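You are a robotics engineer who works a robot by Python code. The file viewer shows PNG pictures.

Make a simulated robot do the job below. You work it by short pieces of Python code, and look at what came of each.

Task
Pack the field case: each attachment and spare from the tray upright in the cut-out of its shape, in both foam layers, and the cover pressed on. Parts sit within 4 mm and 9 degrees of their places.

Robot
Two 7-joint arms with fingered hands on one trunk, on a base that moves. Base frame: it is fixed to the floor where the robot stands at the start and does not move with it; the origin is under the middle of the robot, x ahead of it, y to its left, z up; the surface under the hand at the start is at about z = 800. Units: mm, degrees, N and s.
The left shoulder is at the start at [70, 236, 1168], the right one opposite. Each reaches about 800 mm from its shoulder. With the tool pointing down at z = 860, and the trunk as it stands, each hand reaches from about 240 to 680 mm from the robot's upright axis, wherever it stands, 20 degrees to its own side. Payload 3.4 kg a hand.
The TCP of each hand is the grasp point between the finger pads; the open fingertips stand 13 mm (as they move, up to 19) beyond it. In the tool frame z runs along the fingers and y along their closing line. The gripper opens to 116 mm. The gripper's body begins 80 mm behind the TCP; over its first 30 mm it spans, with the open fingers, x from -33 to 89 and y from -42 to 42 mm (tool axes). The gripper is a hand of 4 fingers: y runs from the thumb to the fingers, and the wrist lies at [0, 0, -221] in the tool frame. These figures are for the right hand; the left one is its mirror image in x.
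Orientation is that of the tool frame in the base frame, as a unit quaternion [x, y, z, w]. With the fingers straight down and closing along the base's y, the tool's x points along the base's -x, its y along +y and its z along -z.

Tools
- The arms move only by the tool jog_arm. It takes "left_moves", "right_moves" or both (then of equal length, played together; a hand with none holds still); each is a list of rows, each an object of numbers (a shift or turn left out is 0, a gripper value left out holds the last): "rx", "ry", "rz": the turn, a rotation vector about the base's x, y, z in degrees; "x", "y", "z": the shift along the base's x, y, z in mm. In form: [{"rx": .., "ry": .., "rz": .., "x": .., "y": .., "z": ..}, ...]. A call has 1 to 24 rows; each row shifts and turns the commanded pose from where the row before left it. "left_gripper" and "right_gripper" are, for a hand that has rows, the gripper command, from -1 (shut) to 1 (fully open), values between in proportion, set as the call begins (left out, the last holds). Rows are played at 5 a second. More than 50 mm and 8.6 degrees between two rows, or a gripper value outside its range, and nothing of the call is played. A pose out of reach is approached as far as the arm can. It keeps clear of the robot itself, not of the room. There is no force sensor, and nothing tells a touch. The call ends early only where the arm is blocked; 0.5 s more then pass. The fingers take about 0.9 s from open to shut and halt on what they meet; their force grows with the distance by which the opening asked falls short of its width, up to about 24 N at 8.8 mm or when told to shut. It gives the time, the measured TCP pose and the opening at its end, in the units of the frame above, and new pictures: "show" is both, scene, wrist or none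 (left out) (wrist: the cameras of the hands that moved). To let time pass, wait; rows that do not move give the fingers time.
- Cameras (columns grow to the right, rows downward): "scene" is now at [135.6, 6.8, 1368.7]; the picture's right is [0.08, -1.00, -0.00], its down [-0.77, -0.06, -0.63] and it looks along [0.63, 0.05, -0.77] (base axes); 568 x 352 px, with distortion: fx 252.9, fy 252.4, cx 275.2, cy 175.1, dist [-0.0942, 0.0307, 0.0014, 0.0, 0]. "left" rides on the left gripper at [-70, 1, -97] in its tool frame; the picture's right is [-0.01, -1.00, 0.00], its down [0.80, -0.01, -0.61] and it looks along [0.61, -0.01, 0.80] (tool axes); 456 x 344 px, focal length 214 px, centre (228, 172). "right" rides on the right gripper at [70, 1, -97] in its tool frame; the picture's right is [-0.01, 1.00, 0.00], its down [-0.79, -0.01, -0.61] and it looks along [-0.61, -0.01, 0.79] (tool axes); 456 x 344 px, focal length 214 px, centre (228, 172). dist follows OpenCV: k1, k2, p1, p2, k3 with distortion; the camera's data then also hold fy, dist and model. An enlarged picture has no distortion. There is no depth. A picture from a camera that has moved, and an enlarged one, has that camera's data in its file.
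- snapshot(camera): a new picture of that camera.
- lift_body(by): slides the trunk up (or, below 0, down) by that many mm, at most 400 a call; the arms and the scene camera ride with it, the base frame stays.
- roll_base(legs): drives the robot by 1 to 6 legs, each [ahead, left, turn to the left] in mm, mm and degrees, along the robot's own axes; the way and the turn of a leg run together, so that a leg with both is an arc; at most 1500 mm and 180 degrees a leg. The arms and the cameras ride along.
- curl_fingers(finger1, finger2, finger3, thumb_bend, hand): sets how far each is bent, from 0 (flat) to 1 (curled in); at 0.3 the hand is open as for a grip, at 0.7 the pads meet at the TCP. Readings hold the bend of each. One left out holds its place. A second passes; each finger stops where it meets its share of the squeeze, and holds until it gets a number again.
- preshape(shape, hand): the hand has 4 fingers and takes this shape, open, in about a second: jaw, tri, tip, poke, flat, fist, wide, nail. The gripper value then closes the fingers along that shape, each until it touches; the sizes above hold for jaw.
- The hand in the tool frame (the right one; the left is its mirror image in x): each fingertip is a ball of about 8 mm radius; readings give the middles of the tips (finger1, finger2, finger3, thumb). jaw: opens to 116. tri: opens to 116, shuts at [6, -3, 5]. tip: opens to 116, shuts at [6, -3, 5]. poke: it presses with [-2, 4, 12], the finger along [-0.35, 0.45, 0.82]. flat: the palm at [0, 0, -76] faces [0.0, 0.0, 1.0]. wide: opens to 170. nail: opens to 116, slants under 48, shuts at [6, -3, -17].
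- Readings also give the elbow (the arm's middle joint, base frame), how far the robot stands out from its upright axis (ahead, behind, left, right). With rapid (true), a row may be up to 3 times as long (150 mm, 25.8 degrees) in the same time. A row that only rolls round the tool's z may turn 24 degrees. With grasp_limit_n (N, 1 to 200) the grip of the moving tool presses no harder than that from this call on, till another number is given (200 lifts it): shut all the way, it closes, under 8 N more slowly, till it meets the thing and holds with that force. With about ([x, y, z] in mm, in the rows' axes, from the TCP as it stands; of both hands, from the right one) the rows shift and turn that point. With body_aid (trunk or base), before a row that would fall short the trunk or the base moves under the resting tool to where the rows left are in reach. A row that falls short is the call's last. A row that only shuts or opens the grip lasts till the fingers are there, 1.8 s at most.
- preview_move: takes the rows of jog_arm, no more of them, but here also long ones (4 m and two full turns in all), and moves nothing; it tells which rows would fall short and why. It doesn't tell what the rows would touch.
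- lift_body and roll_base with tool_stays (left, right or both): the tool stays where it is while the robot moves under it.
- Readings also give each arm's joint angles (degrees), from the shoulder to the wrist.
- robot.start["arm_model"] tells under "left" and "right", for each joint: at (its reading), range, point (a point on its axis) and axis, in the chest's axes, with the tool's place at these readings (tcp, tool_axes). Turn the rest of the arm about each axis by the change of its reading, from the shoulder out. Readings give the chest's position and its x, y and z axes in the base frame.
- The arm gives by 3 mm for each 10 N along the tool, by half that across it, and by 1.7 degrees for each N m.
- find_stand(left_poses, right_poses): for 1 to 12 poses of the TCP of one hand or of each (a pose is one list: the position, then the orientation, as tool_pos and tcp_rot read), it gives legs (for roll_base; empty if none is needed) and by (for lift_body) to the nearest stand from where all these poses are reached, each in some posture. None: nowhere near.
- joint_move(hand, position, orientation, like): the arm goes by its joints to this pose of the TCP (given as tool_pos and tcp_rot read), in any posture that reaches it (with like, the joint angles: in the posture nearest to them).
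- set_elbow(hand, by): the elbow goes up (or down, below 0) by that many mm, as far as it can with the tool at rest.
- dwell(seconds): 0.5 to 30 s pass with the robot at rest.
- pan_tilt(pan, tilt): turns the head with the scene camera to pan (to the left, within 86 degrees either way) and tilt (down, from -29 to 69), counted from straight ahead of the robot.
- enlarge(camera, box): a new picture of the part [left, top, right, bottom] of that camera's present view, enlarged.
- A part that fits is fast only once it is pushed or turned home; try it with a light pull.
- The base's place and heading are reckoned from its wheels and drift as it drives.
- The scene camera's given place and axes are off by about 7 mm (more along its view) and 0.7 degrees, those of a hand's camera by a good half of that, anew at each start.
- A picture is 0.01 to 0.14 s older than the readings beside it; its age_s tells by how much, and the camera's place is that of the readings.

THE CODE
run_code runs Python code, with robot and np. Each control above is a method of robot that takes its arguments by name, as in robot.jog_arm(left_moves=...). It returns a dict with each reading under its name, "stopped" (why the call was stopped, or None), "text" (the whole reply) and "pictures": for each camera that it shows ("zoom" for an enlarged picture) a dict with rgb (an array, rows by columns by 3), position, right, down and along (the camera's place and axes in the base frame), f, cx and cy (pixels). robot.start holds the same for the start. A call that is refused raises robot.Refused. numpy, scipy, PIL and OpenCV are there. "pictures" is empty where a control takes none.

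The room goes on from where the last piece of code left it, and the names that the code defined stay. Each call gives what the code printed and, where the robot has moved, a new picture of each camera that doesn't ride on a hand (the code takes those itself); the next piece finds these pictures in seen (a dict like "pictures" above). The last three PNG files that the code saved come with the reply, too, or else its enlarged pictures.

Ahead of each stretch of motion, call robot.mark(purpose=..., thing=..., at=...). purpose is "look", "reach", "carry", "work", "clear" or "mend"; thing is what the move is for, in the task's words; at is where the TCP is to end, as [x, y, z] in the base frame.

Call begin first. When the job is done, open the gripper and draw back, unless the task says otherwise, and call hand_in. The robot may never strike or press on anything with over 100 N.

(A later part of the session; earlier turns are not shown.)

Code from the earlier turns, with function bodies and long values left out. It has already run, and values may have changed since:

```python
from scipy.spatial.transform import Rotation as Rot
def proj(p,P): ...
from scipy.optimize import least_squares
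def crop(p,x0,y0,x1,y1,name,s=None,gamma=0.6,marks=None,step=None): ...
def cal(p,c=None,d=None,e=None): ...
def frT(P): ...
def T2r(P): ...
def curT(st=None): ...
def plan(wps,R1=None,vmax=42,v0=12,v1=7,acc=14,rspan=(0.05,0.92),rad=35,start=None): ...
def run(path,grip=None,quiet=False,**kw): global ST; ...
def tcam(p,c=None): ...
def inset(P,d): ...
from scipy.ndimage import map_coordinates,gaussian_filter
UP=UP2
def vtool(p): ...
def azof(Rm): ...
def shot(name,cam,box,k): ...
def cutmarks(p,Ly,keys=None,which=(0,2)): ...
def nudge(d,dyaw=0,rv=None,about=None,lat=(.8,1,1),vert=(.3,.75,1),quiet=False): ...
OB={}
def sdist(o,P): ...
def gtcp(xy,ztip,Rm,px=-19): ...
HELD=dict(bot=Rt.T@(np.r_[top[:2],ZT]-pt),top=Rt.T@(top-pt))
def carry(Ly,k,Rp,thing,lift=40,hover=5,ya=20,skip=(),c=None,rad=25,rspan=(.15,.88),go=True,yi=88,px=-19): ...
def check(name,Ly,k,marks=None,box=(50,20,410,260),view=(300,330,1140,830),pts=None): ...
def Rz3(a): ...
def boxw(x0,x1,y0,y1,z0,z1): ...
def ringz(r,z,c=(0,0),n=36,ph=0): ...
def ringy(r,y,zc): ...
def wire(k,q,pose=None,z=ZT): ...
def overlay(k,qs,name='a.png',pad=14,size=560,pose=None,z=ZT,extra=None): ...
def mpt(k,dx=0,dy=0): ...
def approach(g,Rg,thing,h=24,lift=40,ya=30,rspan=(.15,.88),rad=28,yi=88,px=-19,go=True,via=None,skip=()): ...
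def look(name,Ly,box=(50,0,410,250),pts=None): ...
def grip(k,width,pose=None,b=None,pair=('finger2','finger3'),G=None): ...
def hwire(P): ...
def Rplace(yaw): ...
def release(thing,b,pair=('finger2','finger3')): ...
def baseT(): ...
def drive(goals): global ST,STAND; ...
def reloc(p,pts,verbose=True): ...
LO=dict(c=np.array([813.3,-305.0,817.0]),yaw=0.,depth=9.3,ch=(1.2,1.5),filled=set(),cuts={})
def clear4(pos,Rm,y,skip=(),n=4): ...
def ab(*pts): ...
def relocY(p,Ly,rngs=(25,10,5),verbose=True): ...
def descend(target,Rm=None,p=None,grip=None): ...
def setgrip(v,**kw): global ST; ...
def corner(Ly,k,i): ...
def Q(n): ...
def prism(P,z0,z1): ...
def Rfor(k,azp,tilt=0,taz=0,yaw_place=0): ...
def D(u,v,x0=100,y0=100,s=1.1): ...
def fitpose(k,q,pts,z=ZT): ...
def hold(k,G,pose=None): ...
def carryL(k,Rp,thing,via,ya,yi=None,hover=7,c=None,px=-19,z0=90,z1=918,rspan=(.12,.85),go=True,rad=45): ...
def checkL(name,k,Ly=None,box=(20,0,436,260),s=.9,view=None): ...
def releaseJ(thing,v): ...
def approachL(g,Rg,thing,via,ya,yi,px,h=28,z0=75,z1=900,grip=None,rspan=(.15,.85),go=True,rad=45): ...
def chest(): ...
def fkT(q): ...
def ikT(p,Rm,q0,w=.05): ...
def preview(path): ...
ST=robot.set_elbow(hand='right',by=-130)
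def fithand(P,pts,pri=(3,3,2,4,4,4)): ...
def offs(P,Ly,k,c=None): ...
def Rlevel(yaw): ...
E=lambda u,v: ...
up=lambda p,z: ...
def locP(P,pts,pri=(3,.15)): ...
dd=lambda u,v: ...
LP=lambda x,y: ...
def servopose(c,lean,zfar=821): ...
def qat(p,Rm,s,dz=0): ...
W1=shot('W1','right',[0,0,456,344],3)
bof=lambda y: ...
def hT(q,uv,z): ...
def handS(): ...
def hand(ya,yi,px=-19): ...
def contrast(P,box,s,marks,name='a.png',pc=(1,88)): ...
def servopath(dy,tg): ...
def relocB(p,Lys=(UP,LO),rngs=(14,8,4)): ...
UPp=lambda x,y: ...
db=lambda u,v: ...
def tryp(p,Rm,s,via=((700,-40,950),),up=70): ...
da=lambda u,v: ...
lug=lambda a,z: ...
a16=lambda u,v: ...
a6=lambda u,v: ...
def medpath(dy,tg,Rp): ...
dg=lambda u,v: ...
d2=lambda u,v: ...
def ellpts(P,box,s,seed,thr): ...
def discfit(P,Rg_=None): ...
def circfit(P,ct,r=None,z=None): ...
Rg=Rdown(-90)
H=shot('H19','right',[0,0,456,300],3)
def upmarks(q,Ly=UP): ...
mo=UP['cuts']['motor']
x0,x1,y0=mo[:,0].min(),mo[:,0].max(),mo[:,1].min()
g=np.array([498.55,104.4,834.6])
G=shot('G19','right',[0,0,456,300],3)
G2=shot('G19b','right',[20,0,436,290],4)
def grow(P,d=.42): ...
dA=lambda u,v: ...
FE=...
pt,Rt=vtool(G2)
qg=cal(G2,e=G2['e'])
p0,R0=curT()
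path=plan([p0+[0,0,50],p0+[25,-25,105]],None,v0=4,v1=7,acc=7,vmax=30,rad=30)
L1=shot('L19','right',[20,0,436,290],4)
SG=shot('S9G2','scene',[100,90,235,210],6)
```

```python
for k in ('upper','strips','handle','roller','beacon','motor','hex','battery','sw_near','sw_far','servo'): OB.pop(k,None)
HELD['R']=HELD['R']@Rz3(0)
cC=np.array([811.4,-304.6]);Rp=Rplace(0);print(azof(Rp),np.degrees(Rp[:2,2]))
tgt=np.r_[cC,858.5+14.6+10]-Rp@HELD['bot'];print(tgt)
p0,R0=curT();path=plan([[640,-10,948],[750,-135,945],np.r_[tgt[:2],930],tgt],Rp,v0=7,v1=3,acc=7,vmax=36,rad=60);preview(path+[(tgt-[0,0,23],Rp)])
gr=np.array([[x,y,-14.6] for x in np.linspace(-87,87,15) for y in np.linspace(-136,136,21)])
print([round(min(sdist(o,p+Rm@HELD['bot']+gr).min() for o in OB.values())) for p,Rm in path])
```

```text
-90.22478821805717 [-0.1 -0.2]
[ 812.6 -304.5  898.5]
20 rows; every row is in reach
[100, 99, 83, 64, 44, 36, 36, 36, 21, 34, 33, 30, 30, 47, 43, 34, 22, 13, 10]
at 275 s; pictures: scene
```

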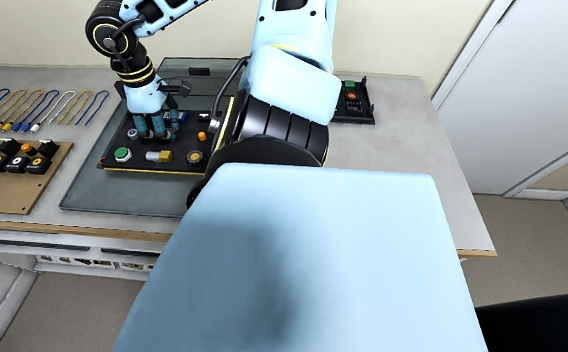

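```python
path=plan([[630,-15,948],[742,-140,947],np.r_[tgt[:2],930],tgt],Rp,v0=7,v1=3,acc=7,vmax=36,rad=60);preview(path+[(tgt-[0,0,23],Rp)])
print([round(min(sdist(o,p+Rm@HELD['bot']+gr).min() for o in OB.values())) for p,Rm in path])
robot.mark(purpose='carry',thing='upper foam layer',at=T2r(tgt-[0,0,21]).tolist());run(path)
P=shot('C19','right',[0,0,456,300],3);P['e']=np.zeros(6);crop(P,0,0,1368,900,'a.png',s=1,gamma=.6)
SG=shot('S9H','scene',[320,50,400,135],6);crop(SG,0,0,480,510,'b.png',s=2);print(vtool(P)[0])
```

```text
20 rows; every row is in reach
[100, 100, 85, 67, 48, 37, 37, 37, 29, 36, 34, 32, 33, 47, 43, 34, 22, 13, 10]
t 279.0 tcp [ 812.6 -304.8  899. ] az -90.0 zaxis [-0.1 -0.2] gap 9.7 bend [0.67, 0.67, 0.69, 0.68] stopped None
 tips tool [[20.0, 12.7, 3.9], [-18.5, 13.6, 4.4], [-19.2, -9.2, 3.1], [18.0, -9.9, 4.0]] q [65.2, 138.0, -105.1, 68.3, -59.5, 69.1, 11.7]
 err [ 0.1 -0.2  0.5] [-0.  -0.   0.2]
[ 813.3 -304.9  899.2]
at 279 s; pictures: scene, a.png, b.png
```

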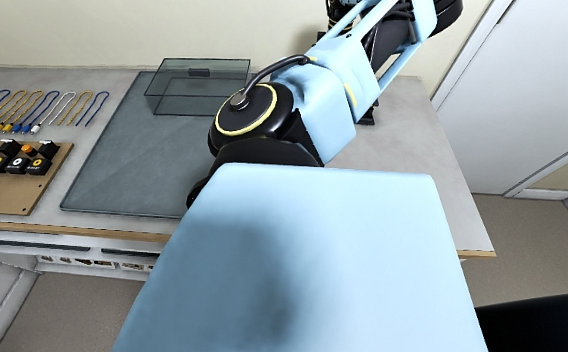

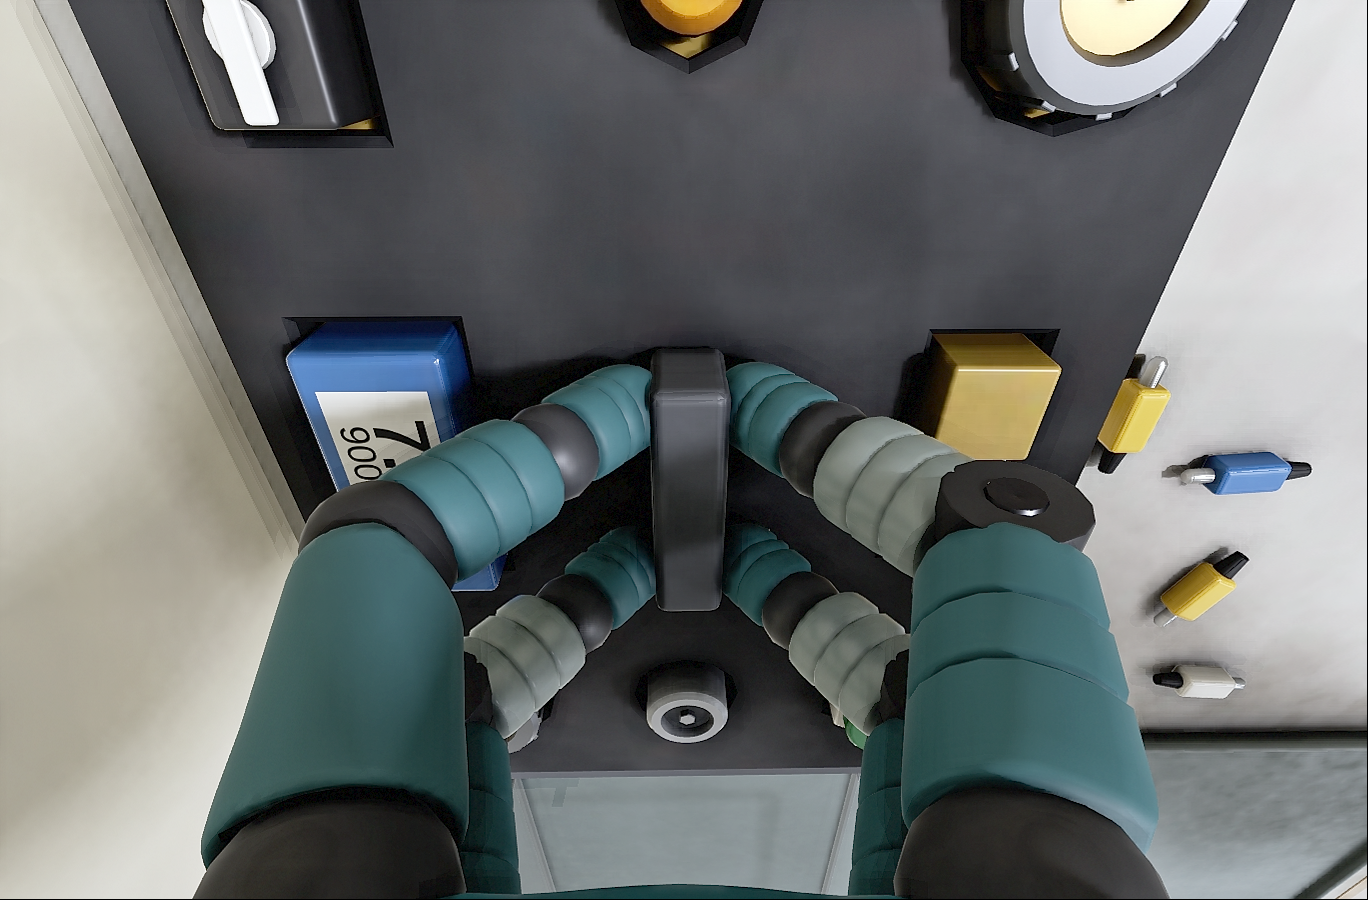

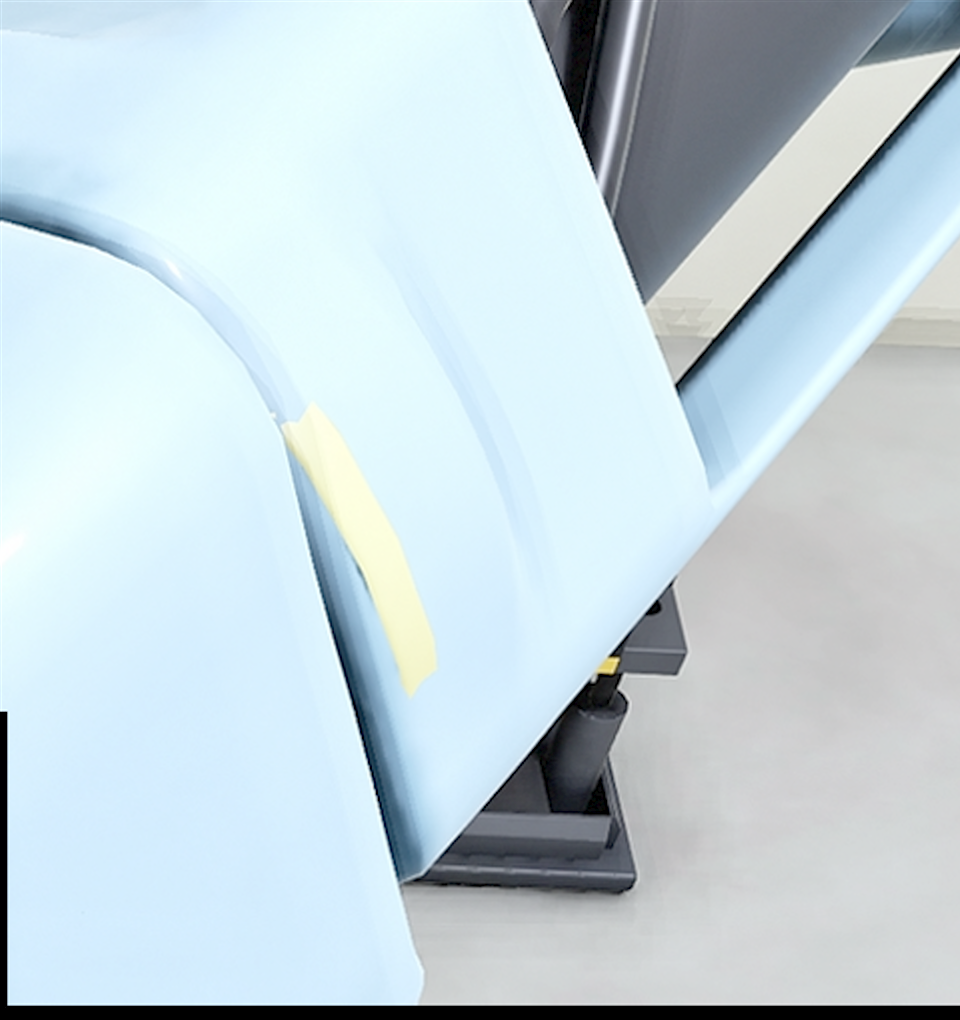

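```python
PZ=shot('C19z','right',[350,105,456,245],6);PZ['e']=np.zeros(6)
crop(PZ,0,0,636,840,'a.png',s=1.2,gamma=.8)
crop(W1,1150,0,1368,480,'b.png',s=2.1,gamma=.8)
crop(W1,420,80,1000,400,'c.png',s=2.4,gamma=.5,marks=[proj(cal(W1),frT(np.c_[grow(LO['cuts'][k])+LO['c'][:2],np.full(len(LO['cuts'][k]),820.6)])) for k in ('red','narrow')]);
```

```text
at 279 s; pictures: a.png, b.png, c.png
```

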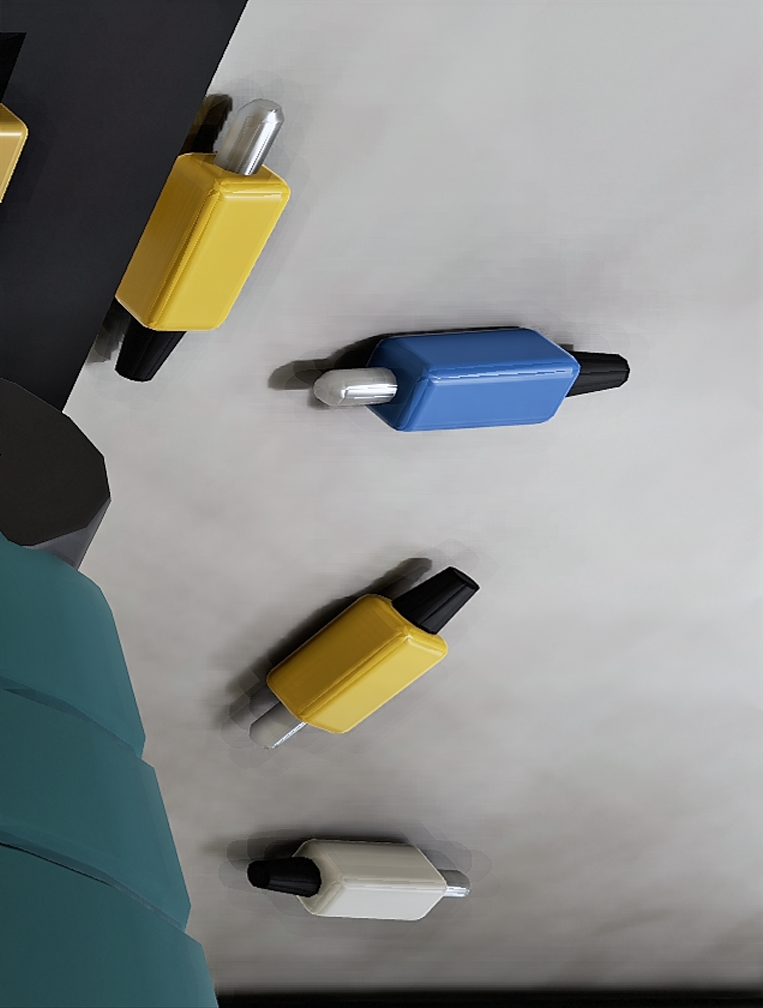

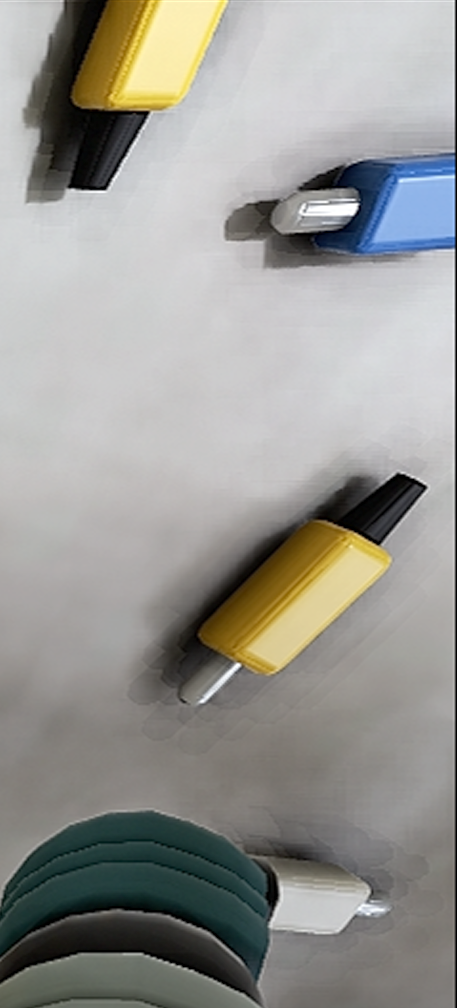

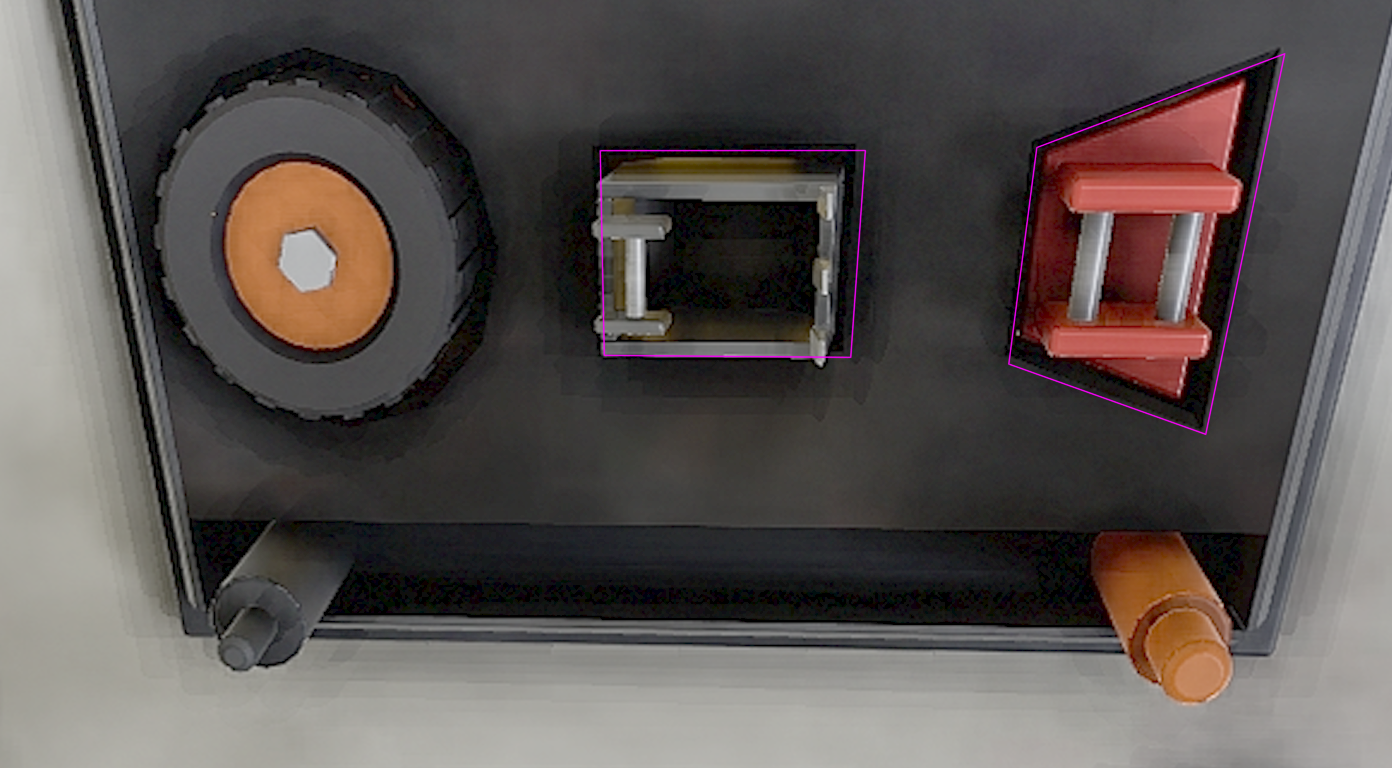

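```python
dc=lambda u,v:D(u,v,420,80,2.4);dw=lambda u,v:D(u,v,1150,0,2.1);dz_=lambda u,v:(u/1.2,v/1.2)
gR,gN=grow(LO['cuts']['red']),grow(LO['cuts']['narrow']);print(np.round(gR,1),np.round(gN,1))
zf=820.7
KN=[(np.r_[gR[3]+LO['c'][:2],zf],dc(1279,48)),(np.r_[gR[2]+LO['c'][:2],zf],dc(1034,142)),(np.r_[gN[1]+LO['c'][:2],zf],dc(594,146)),(np.r_[gN[2]+LO['c'][:2],zf],dc(863,148))]
SY=[(0,-1,dc(1197,672)),(0,1,dc(237,656)),(1,-1,dc(1268,535)),(1,1,dc(188,520)),(2,-1,dc(1274,655)),(2,1,dc(185,635))]
dims0=np.array([[70,127.5,858],[86.8,119.8,820.6],[96.9,143.2,811.6]])
PLG=[(dw(88,187),dz_(133,373)),(dw(283,217),dz_(328,388)),(dw(412,481),dz_(463,577)),(dw(192,692),dz_(265,735)),(dw(381,907),dz_(460,884))]
PLG0=np.array([hT(cal(W1),a,807)[:2] for a,_ in PLG])
crop(W1,180,0,480,560,'a.png',s=1.8,gamma=1.2);crop(P,0,0,330,560,'b.png',s=1.8,gamma=1.2)
def solveP(wall=None,pr=True):
    def f(x):
        e1,e2=x[:6],x[6:12];dm=dims0+x[12:21].reshape(3,3);za=807+x[21];pl=np.c_[PLG0+x[22:32].reshape(5,2),np.full(5,za)]
        q1,q2=cal(W1,e=e1),cal(PZ,e=e2);r=[e1[:3]/1.5,e1[3:]/.2,e2[:3]/1.5,e2[3:]/.2,x[12:21]/.8,[x[21]/1.5]]
        r.append((proj(q1,frT(np.array([a for a,_ in KN])))-np.array([b for _,b in KN])).ravel()/.8)
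        r.append((proj(q1,frT(np.array([[cC[0]+s*dm[i,0],cC[1]+dm[i,1],dm[i,2]] for i,s,_ in SY])))-np.array([b for *_,b in SY])).ravel()/.8)
        r.append((proj(q1,frT(pl))-np.array([a for a,_ in PLG])).ravel()/.9);r.append((proj(q2,frT(pl))-np.array([b for _,b in PLG])).ravel()/1.8)
        if wall:
            qp=cal(P,e=e2);A=np.array([hT(q1,u,800.5) for u in wall[0]]+[hT(qp,u,800.5) for u in wall[1]]);r.append((A[:,0]-968-x[32]-x[33]*(A[:,1]+200)/100)/.5)
        r.append(x[32:]/20);return np.concatenate(r)
    s=least_squares(f,np.zeros(34));x=s.x;C=np.linalg.inv(s.jac.T@s.jac)
    with np.printoptions(precision=2): print('eW1',x[:6],'eP',x[6:12],'sd',np.sqrt(np.diag(C))[6:12],'\ndims',dims0+x[12:21].reshape(3,3),'za',807+x[21],'wall',x[32:],'\nres',np.round(s.fun[22:],1))
    return x
x=solveP();P['e']=x[6:12];print(vtool(P)[0],azof(vtool(P)[1]))
```

```text
[[-72.5 103.8]
 [-41.7  94.1]
 [-41.7  65.9]
 [-72.5  55.1]] [[ 19.   93.3]
 [ 19.   66.3]
 [-18.2  66.3]
 [-18.2  93.3]]
eW1 [ 0.18  0.12  0.37 -0.04  0.09  0.11] eP [ 0.69 -0.33 -1.01 -0.01  0.08  0.14] sd [0.92 0.94 1.16 0.16 0.15 0.15] 
dims [[ 69.4  127.13 857.73]
 [ 86.76 119.83 820.69]
 [ 95.39 143.59 811.17]] za 807.1953151789985 wall [0. 0.] 
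res [ 0.4  0.2 -1.3  0.4  0.1  0.2 -1.6 -1.1  0.8  1.   0.6 -0.8  1.   0.2  1.1 -0.2  0.   0.3 -0.8 -0.4 -0.5  0.6  0.4 -0.4 -0.4 -0.   0.3  0.2  0.1 -0.4  0.6
 -1.  -0.5  0.7  0.5  0.  -0.4 -0.3 -0.1  0.6  0.   0. ]
[ 812.4 -305.8  899.8] -90.04200447035245
at 279 s; pictures: a.png, b.png
```

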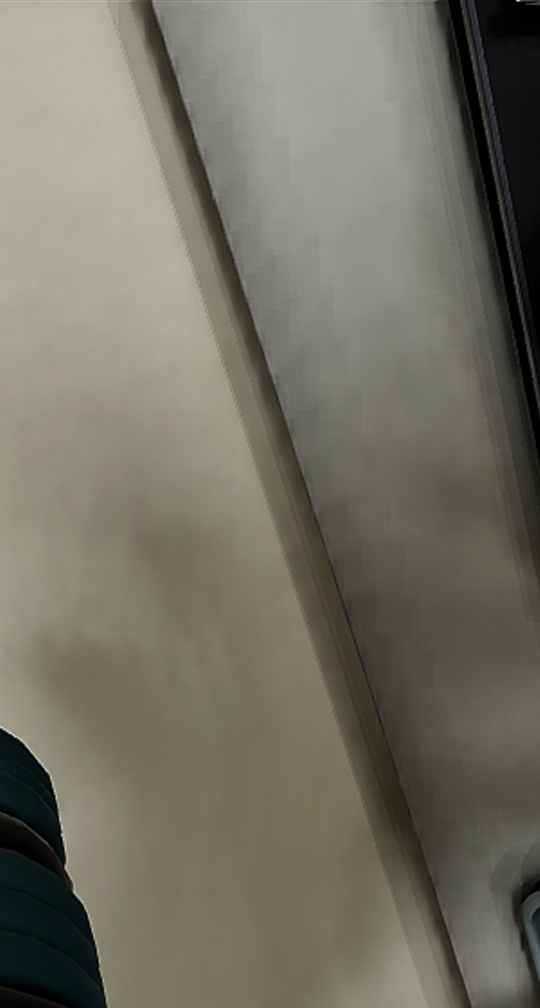

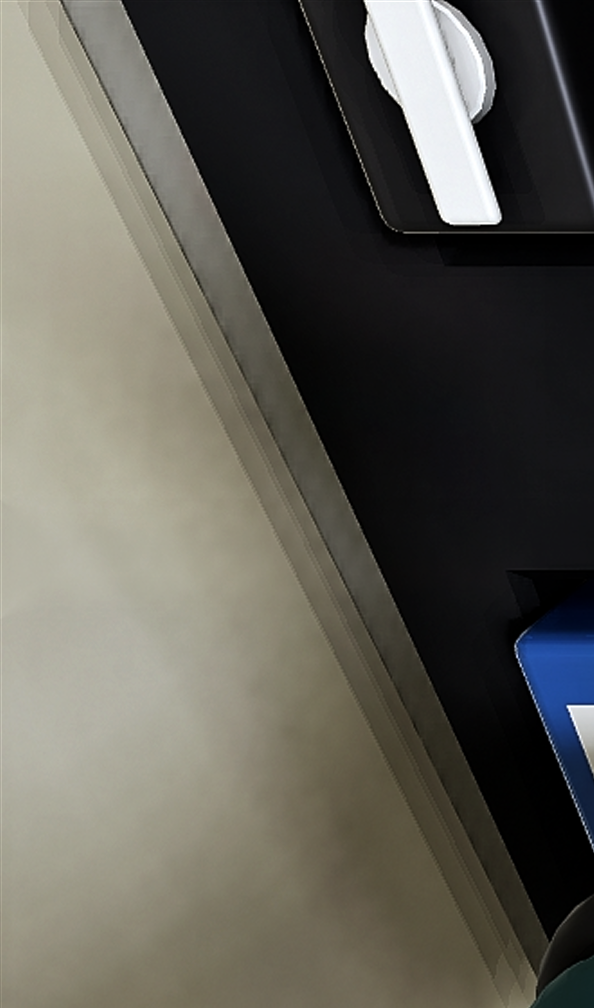

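```python
def edgepts(P,a,b,n=12,rng=4,sign=0,w=3):
    g=gaussian_filter(P['rgb'].astype(float).mean(2),.7);a,b=np.array(a,float),np.array(b,float);t=(b-a)/np.linalg.norm(b-a);nr=np.array([t[1],-t[0]]);out=[]
    for f_ in np.linspace(0,1,n):
        u=a+(b-a)*f_;s=np.arange(-rng,rng+.01,.25);pr=np.mean([map_coordinates(g,[(u+k*t+s[:,None]*nr)[:,1],(u+k*t+s[:,None]*nr)[:,0]],order=1) for k in range(-w,w+1)],0)
        d=np.gradient(pr);d=np.abs(d) if sign==0 else sign*d;i=int(np.argmax(d));lo,hi=max(0,i-3),i+4;ww=np.maximum(d[lo:hi]-.5*d[i],0);out.append(u+nr*(s[lo:hi]*ww).sum()/ww.sum())
    out=np.array(out);c=out.mean(0);v=np.linalg.svd(out-c)[2];r=(out-c)@v[1];k=np.abs(r)<max(.4,2*np.median(np.abs(r)));return out[k]
w1=edgepts(W1,D(158,20,180,0,1.8),D(347,610,180,0,1.8),sign=1);w2=edgepts(P,D(71,20,0,0,1.8),D(330,546,0,0,1.8),sign=1);print(len(w1),len(w2))
x=solveP((w1[[0,len(w1)//2,-1]],w2[[0,len(w2)//2,-1]]));P['e']=x[6:12];pt,Rt=vtool(P);print(pt,azof(Rt),np.degrees(Rt[:2,2]))
def layerfit(P,corners,sc=1.,pr=True):
    t=tcam(P);b0,R0=HELD['bot'],HELD['R']
    EL=[]
    for sx in (1,-1):
        uv=proj(t,np.array([[sx*87.1,-72,0],[sx*87.1,-5,0]])@R0.T+b0);EL.append((sx,edgepts(P,uv[0],uv[1],rng=7*sc,n=14)))
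    def pose(x): return b0+x[:3],Rot.from_rotvec(np.radians(x[3:6])).as_matrix()@R0
    def f(x):
        b,Rm=pose(x);r=[(proj(t,np.array([[a[0]-.1,a[1]+.1,0] for a,_ in corners])@Rm.T+b)-np.array([u for _,u in corners])).ravel()/(.9*sc)]
        for sx,E_ in EL:
            A=proj(t,np.array([[sx*(87.1+x[6]),-80,0],[sx*(87.1+x[6]),10,0]])@Rm.T+b);d=A[1]-A[0];n_=np.array([d[1],-d[0]])/np.linalg.norm(d);r.append((E_-A[0])@n_/(.8*sc))
        return np.concatenate(r+[x[:3]/[3,3,1],x[3:6]/[1,.5,2],[x[6]/.5]])
    s=least_squares(f,np.zeros(7),loss='soft_l1')
    with np.printoptions(precision=2): print('layer in hand',s.x,'res',np.round(s.fun[:2*len(corners)],1))
    return pose(s.x)
bG,RG=layerfit(G2,FE,sc=1.33)
CP=[((69.3,-58.8),(247,148)),((46.6,-58.8),(393,146)),((74.4,-31.5),(282,317)),((41.7,-31.5),(462,316)),((-45.4,-28.3),(929,330)),((-70.1,-28.3),(1060,329)),((.1,-68.3),(689,73))]
bP,RP=layerfit(P,CP)
print('layer centre',pt+Rt@bP,'yaw %.2f'%azof(Rt@RP),'tilt',np.degrees((Rt@RP)[:2,2]))
```

```text
12 12
eW1 [ 0.17  0.05  0.4  -0.05  0.1   0.11] eP [ 0.54 -0.19 -1.33 -0.    0.06  0.11] sd [0.83 0.87 0.78 0.16 0.14 0.14] 
dims [[ 69.39 127.12 857.72]
 [ 86.75 119.82 820.68]
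 [ 95.38 143.59 811.16]] za 807.2216216628264 wall [ 0.31 -0.4 ] 
res [ 0.4  0.2 -1.2  0.4  0.   0.2 -1.6 -1.1  0.8  1.   0.6 -0.8  1.   0.2  1.  -0.1 -0.   0.3 -0.8 -0.4 -0.5  0.6  0.5 -0.5 -0.4 -0.1  0.3  0.3  0.1 -0.3  0.6
 -1.  -0.5  0.8  0.5  0.  -0.3 -0.4 -0.1  0.5  0.1  0.2 -0.1  0.1 -0.2  0.   0.  -0. ]
[ 812.6 -305.9  900.2] -90.03112531293709 [-0.2 -0.2]
layer in hand [-0.01  0.02  0.09  0.11  0.06 -0.01 -0.19] res [ 0.6 -1.   0.2 -0.7 -0.   1.4 -0.6  0.3  0.1  0.   0.3  0.7 -2.   0.4  0.2 -0.7]
layer in hand [-0.23 -0.36 -0.01  0.8   0.22  0.76 -0.24] res [ 0.9 -1.5  0.5  0.3 -0.7  0.8 -0.9  0.5  0.2 -0.  -1.   0.  -0.1 -0.4]
layer centre [ 811.8 -305.8  884.8] yaw -0.56 tilt [-0.7  0.3]
at 279 s; pictures: none, as the robot has not moved
```

```python
SG2=shot('S9H2','scene',[358,95,386,128],6);SG2['e']=np.zeros(6);qs=cal(SG2);print(SG2['rgb'].shape)
cL,RL=pt+Rt@bP,Rt@RP
def casem(q):
    m=[proj(q,frT(ringz(r,z,cC+[-69.5,-127.2]))) for r,z in ((6.5,847),(2.7,856.5))]
    m+=[proj(q,frT(np.array([[cC[0]-96,cC[1]-110,z],[cC[0]-96,cC[1]-143.4,z],[cC[0]-40,cC[1]-143.4,z],[cC[0]-96,cC[1]-143.4,z]]))) for z in (811.3,)];return m
def laym(q,cL,RL):
    m=[proj(q,frT(ringz(3.75,-6.5,(-69.5,-127.2))@RL.T+cL))]+[proj(q,frT(w@RL.T+cL)) for w in boxw(-87,-60,-135.5,-120,-14.6,-6.5)];return m
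h,w=SG2['rgb'].shape[:2]
crop(SG2,0,0,w,h,'a.png',s=1000/h,gamma=.5,marks=casem(qs)+laym(qs,cL,RL));crop(SG2,0,0,w,h,'b.png',s=1000/h,gamma=.5);
```

```text
(351, 568, 3)
at 279 s; pictures: a.png, b.png
```

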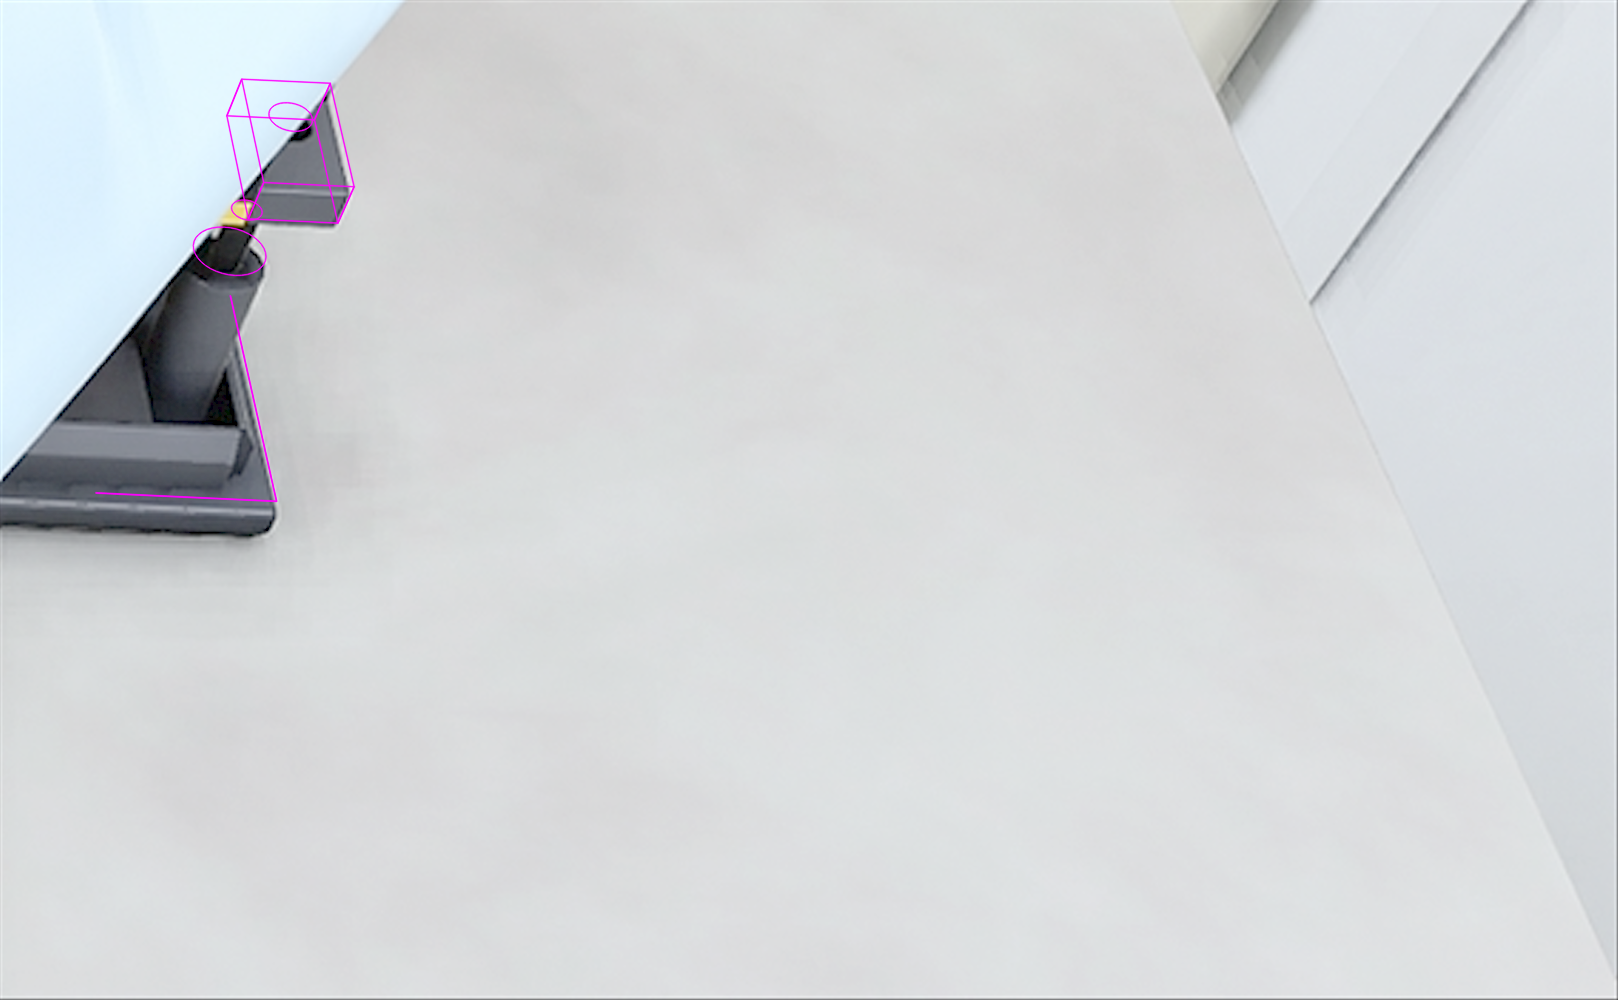

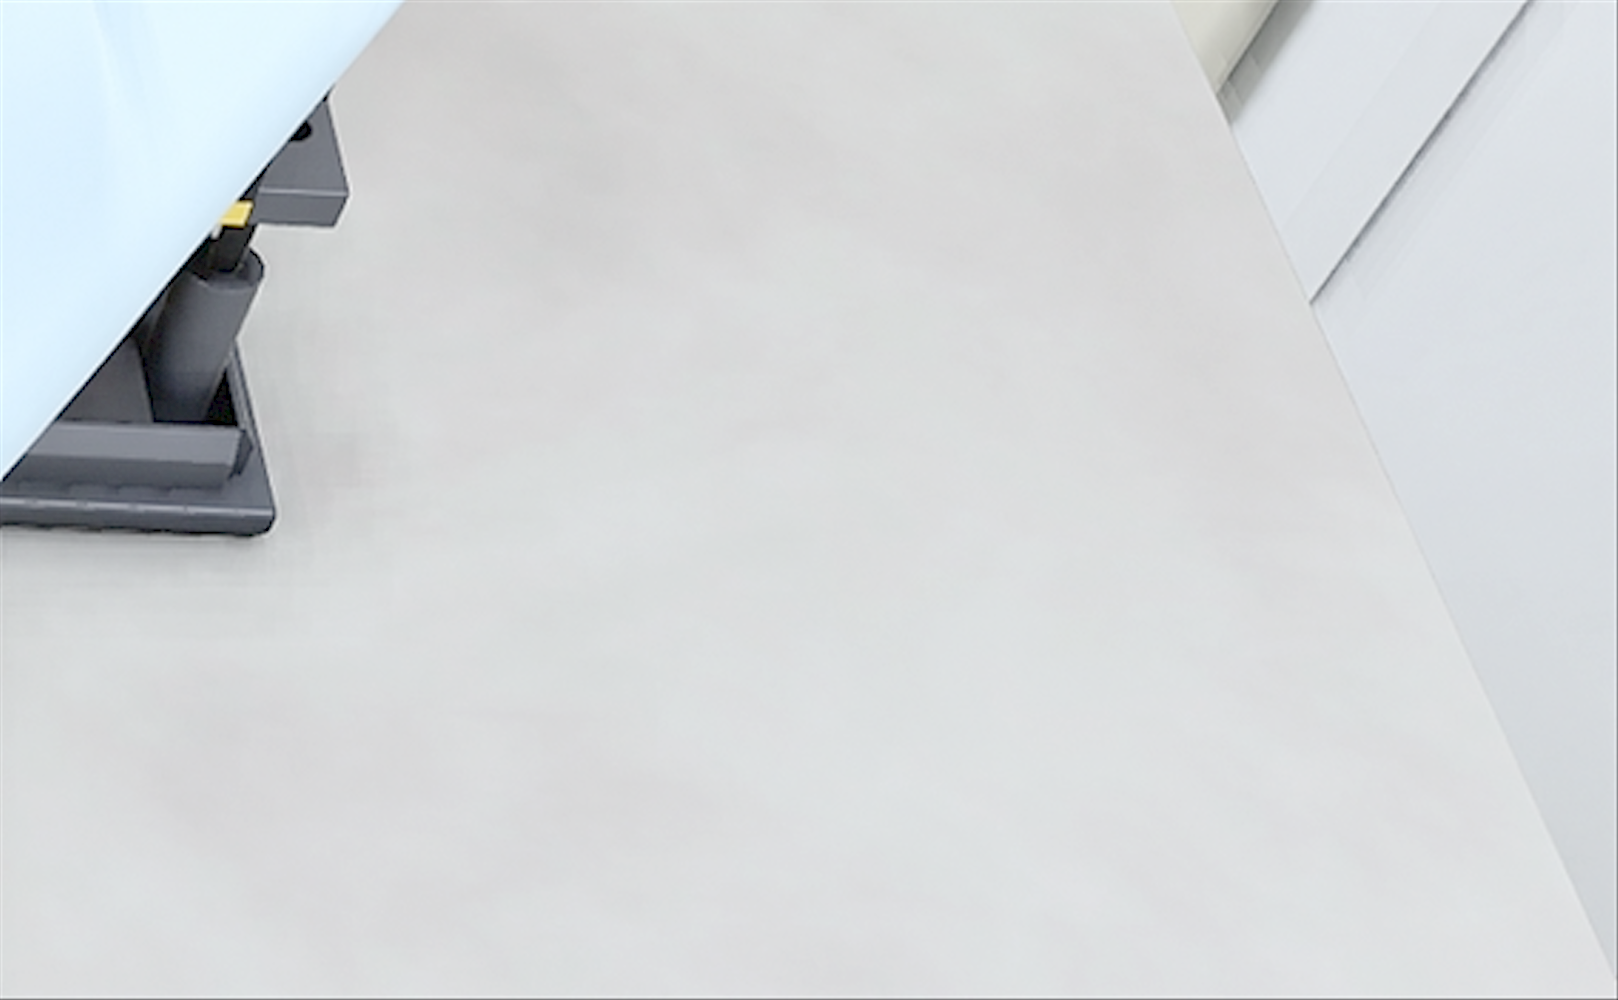

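```python
HELD['bot'],HELD['R']=bP,RP
nudge([-.4,1.4,-17.5],rv=np.radians([.3,.65,.56]),about=Rt@bP,lat=(.6,1,1,1,1,1),vert=(.2,.45,.62,.76,.89,1))
P1=shot('C19b','right',[0,0,456,300],3);P1['e']=P['e'].copy();crop(P1,0,0,1368,900,'a.png',s=1,gamma=.6,marks=[np.array([b],float) for _,b in CP])
SG3=shot('S9H3','scene',[358,95,386,128],6);SG3['e']=np.zeros(6);crop(SG3,0,0,200,220,'b.png',s=4.5,gamma=.5);print(vtool(P1)[0])
```

```text
t 280.8 tcp [ 813.3 -303.5  882.1] az -89.3 zaxis [-0.7  0.1] gap 9.6 bend [0.67, 0.67, 0.69, 0.68] stopped None
 tips tool [[20.0, 12.7, 3.9], [-18.5, 13.6, 4.4], [-19.1, -11.0, 4.2], [18.0, -9.9, 4.0]] q [67.3, 136.3, -107.8, 66.7, -59.2, 68.1, 10.5]
 err [ 0.9 -0.   0.6] [ 0.1 -0.1  0.1]
[ 812.7 -304.8  882.4]
at 281 s; pictures: scene, a.png, b.png
```

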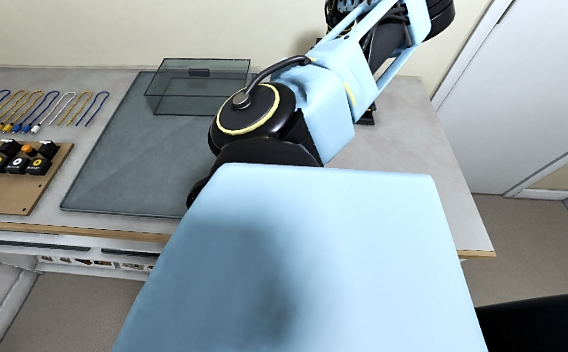

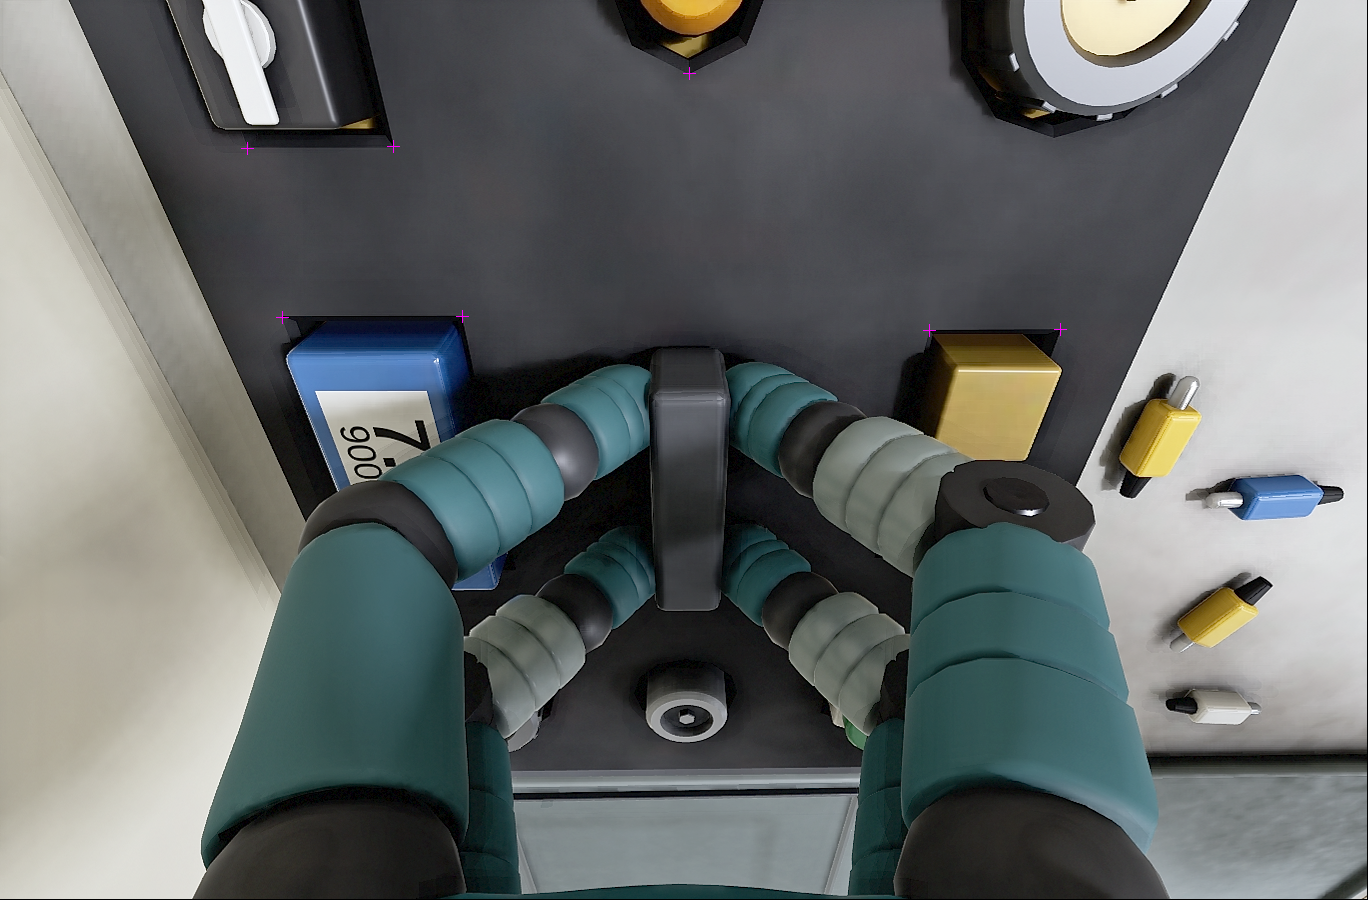

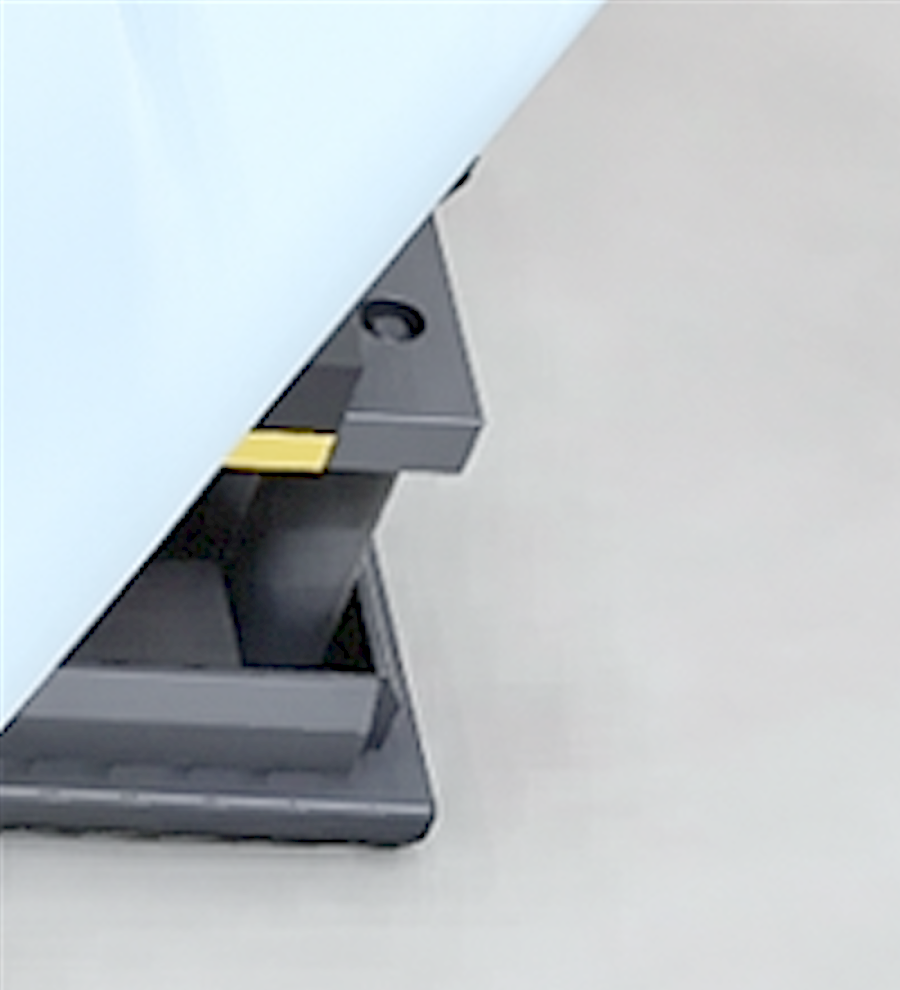

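```python
nudge([0,0,-7],lat=(0,0,0),vert=(.45,.8,1))
P1=shot('C19c','right',[0,0,456,300],3);P1['e']=P['e'].copy();crop(P1,0,0,1368,900,'a.png',s=1,gamma=.6,marks=[np.array([b],float) for _,b in CP])
SG3=shot('S9H4','scene',[358,95,386,128],6);SG3['e']=np.zeros(6);crop(SG3,0,0,200,220,'b.png',s=4.5,gamma=.5);print(vtool(P1)[0])
```

```text
t 281.8 tcp [ 812.  -303.4  875.9] az -89.3 zaxis [-0.7  0.1] gap 9.6 bend [0.67, 0.67, 0.69, 0.68] stopped None
 tips tool [[20.0, 12.7, 3.9], [-18.5, 13.6, 4.4], [-19.1, -11.0, 4.2], [18.0, -9.9, 4.0]] q [68.1, 135.8, -108.9, 66.4, -59.2, 67.3, 10.4]
 err [-1.2  0.   0.8] [0. 0. 0.]
[ 812.5 -304.8  876.5]
at 282 s; pictures: scene, a.png, b.png
```

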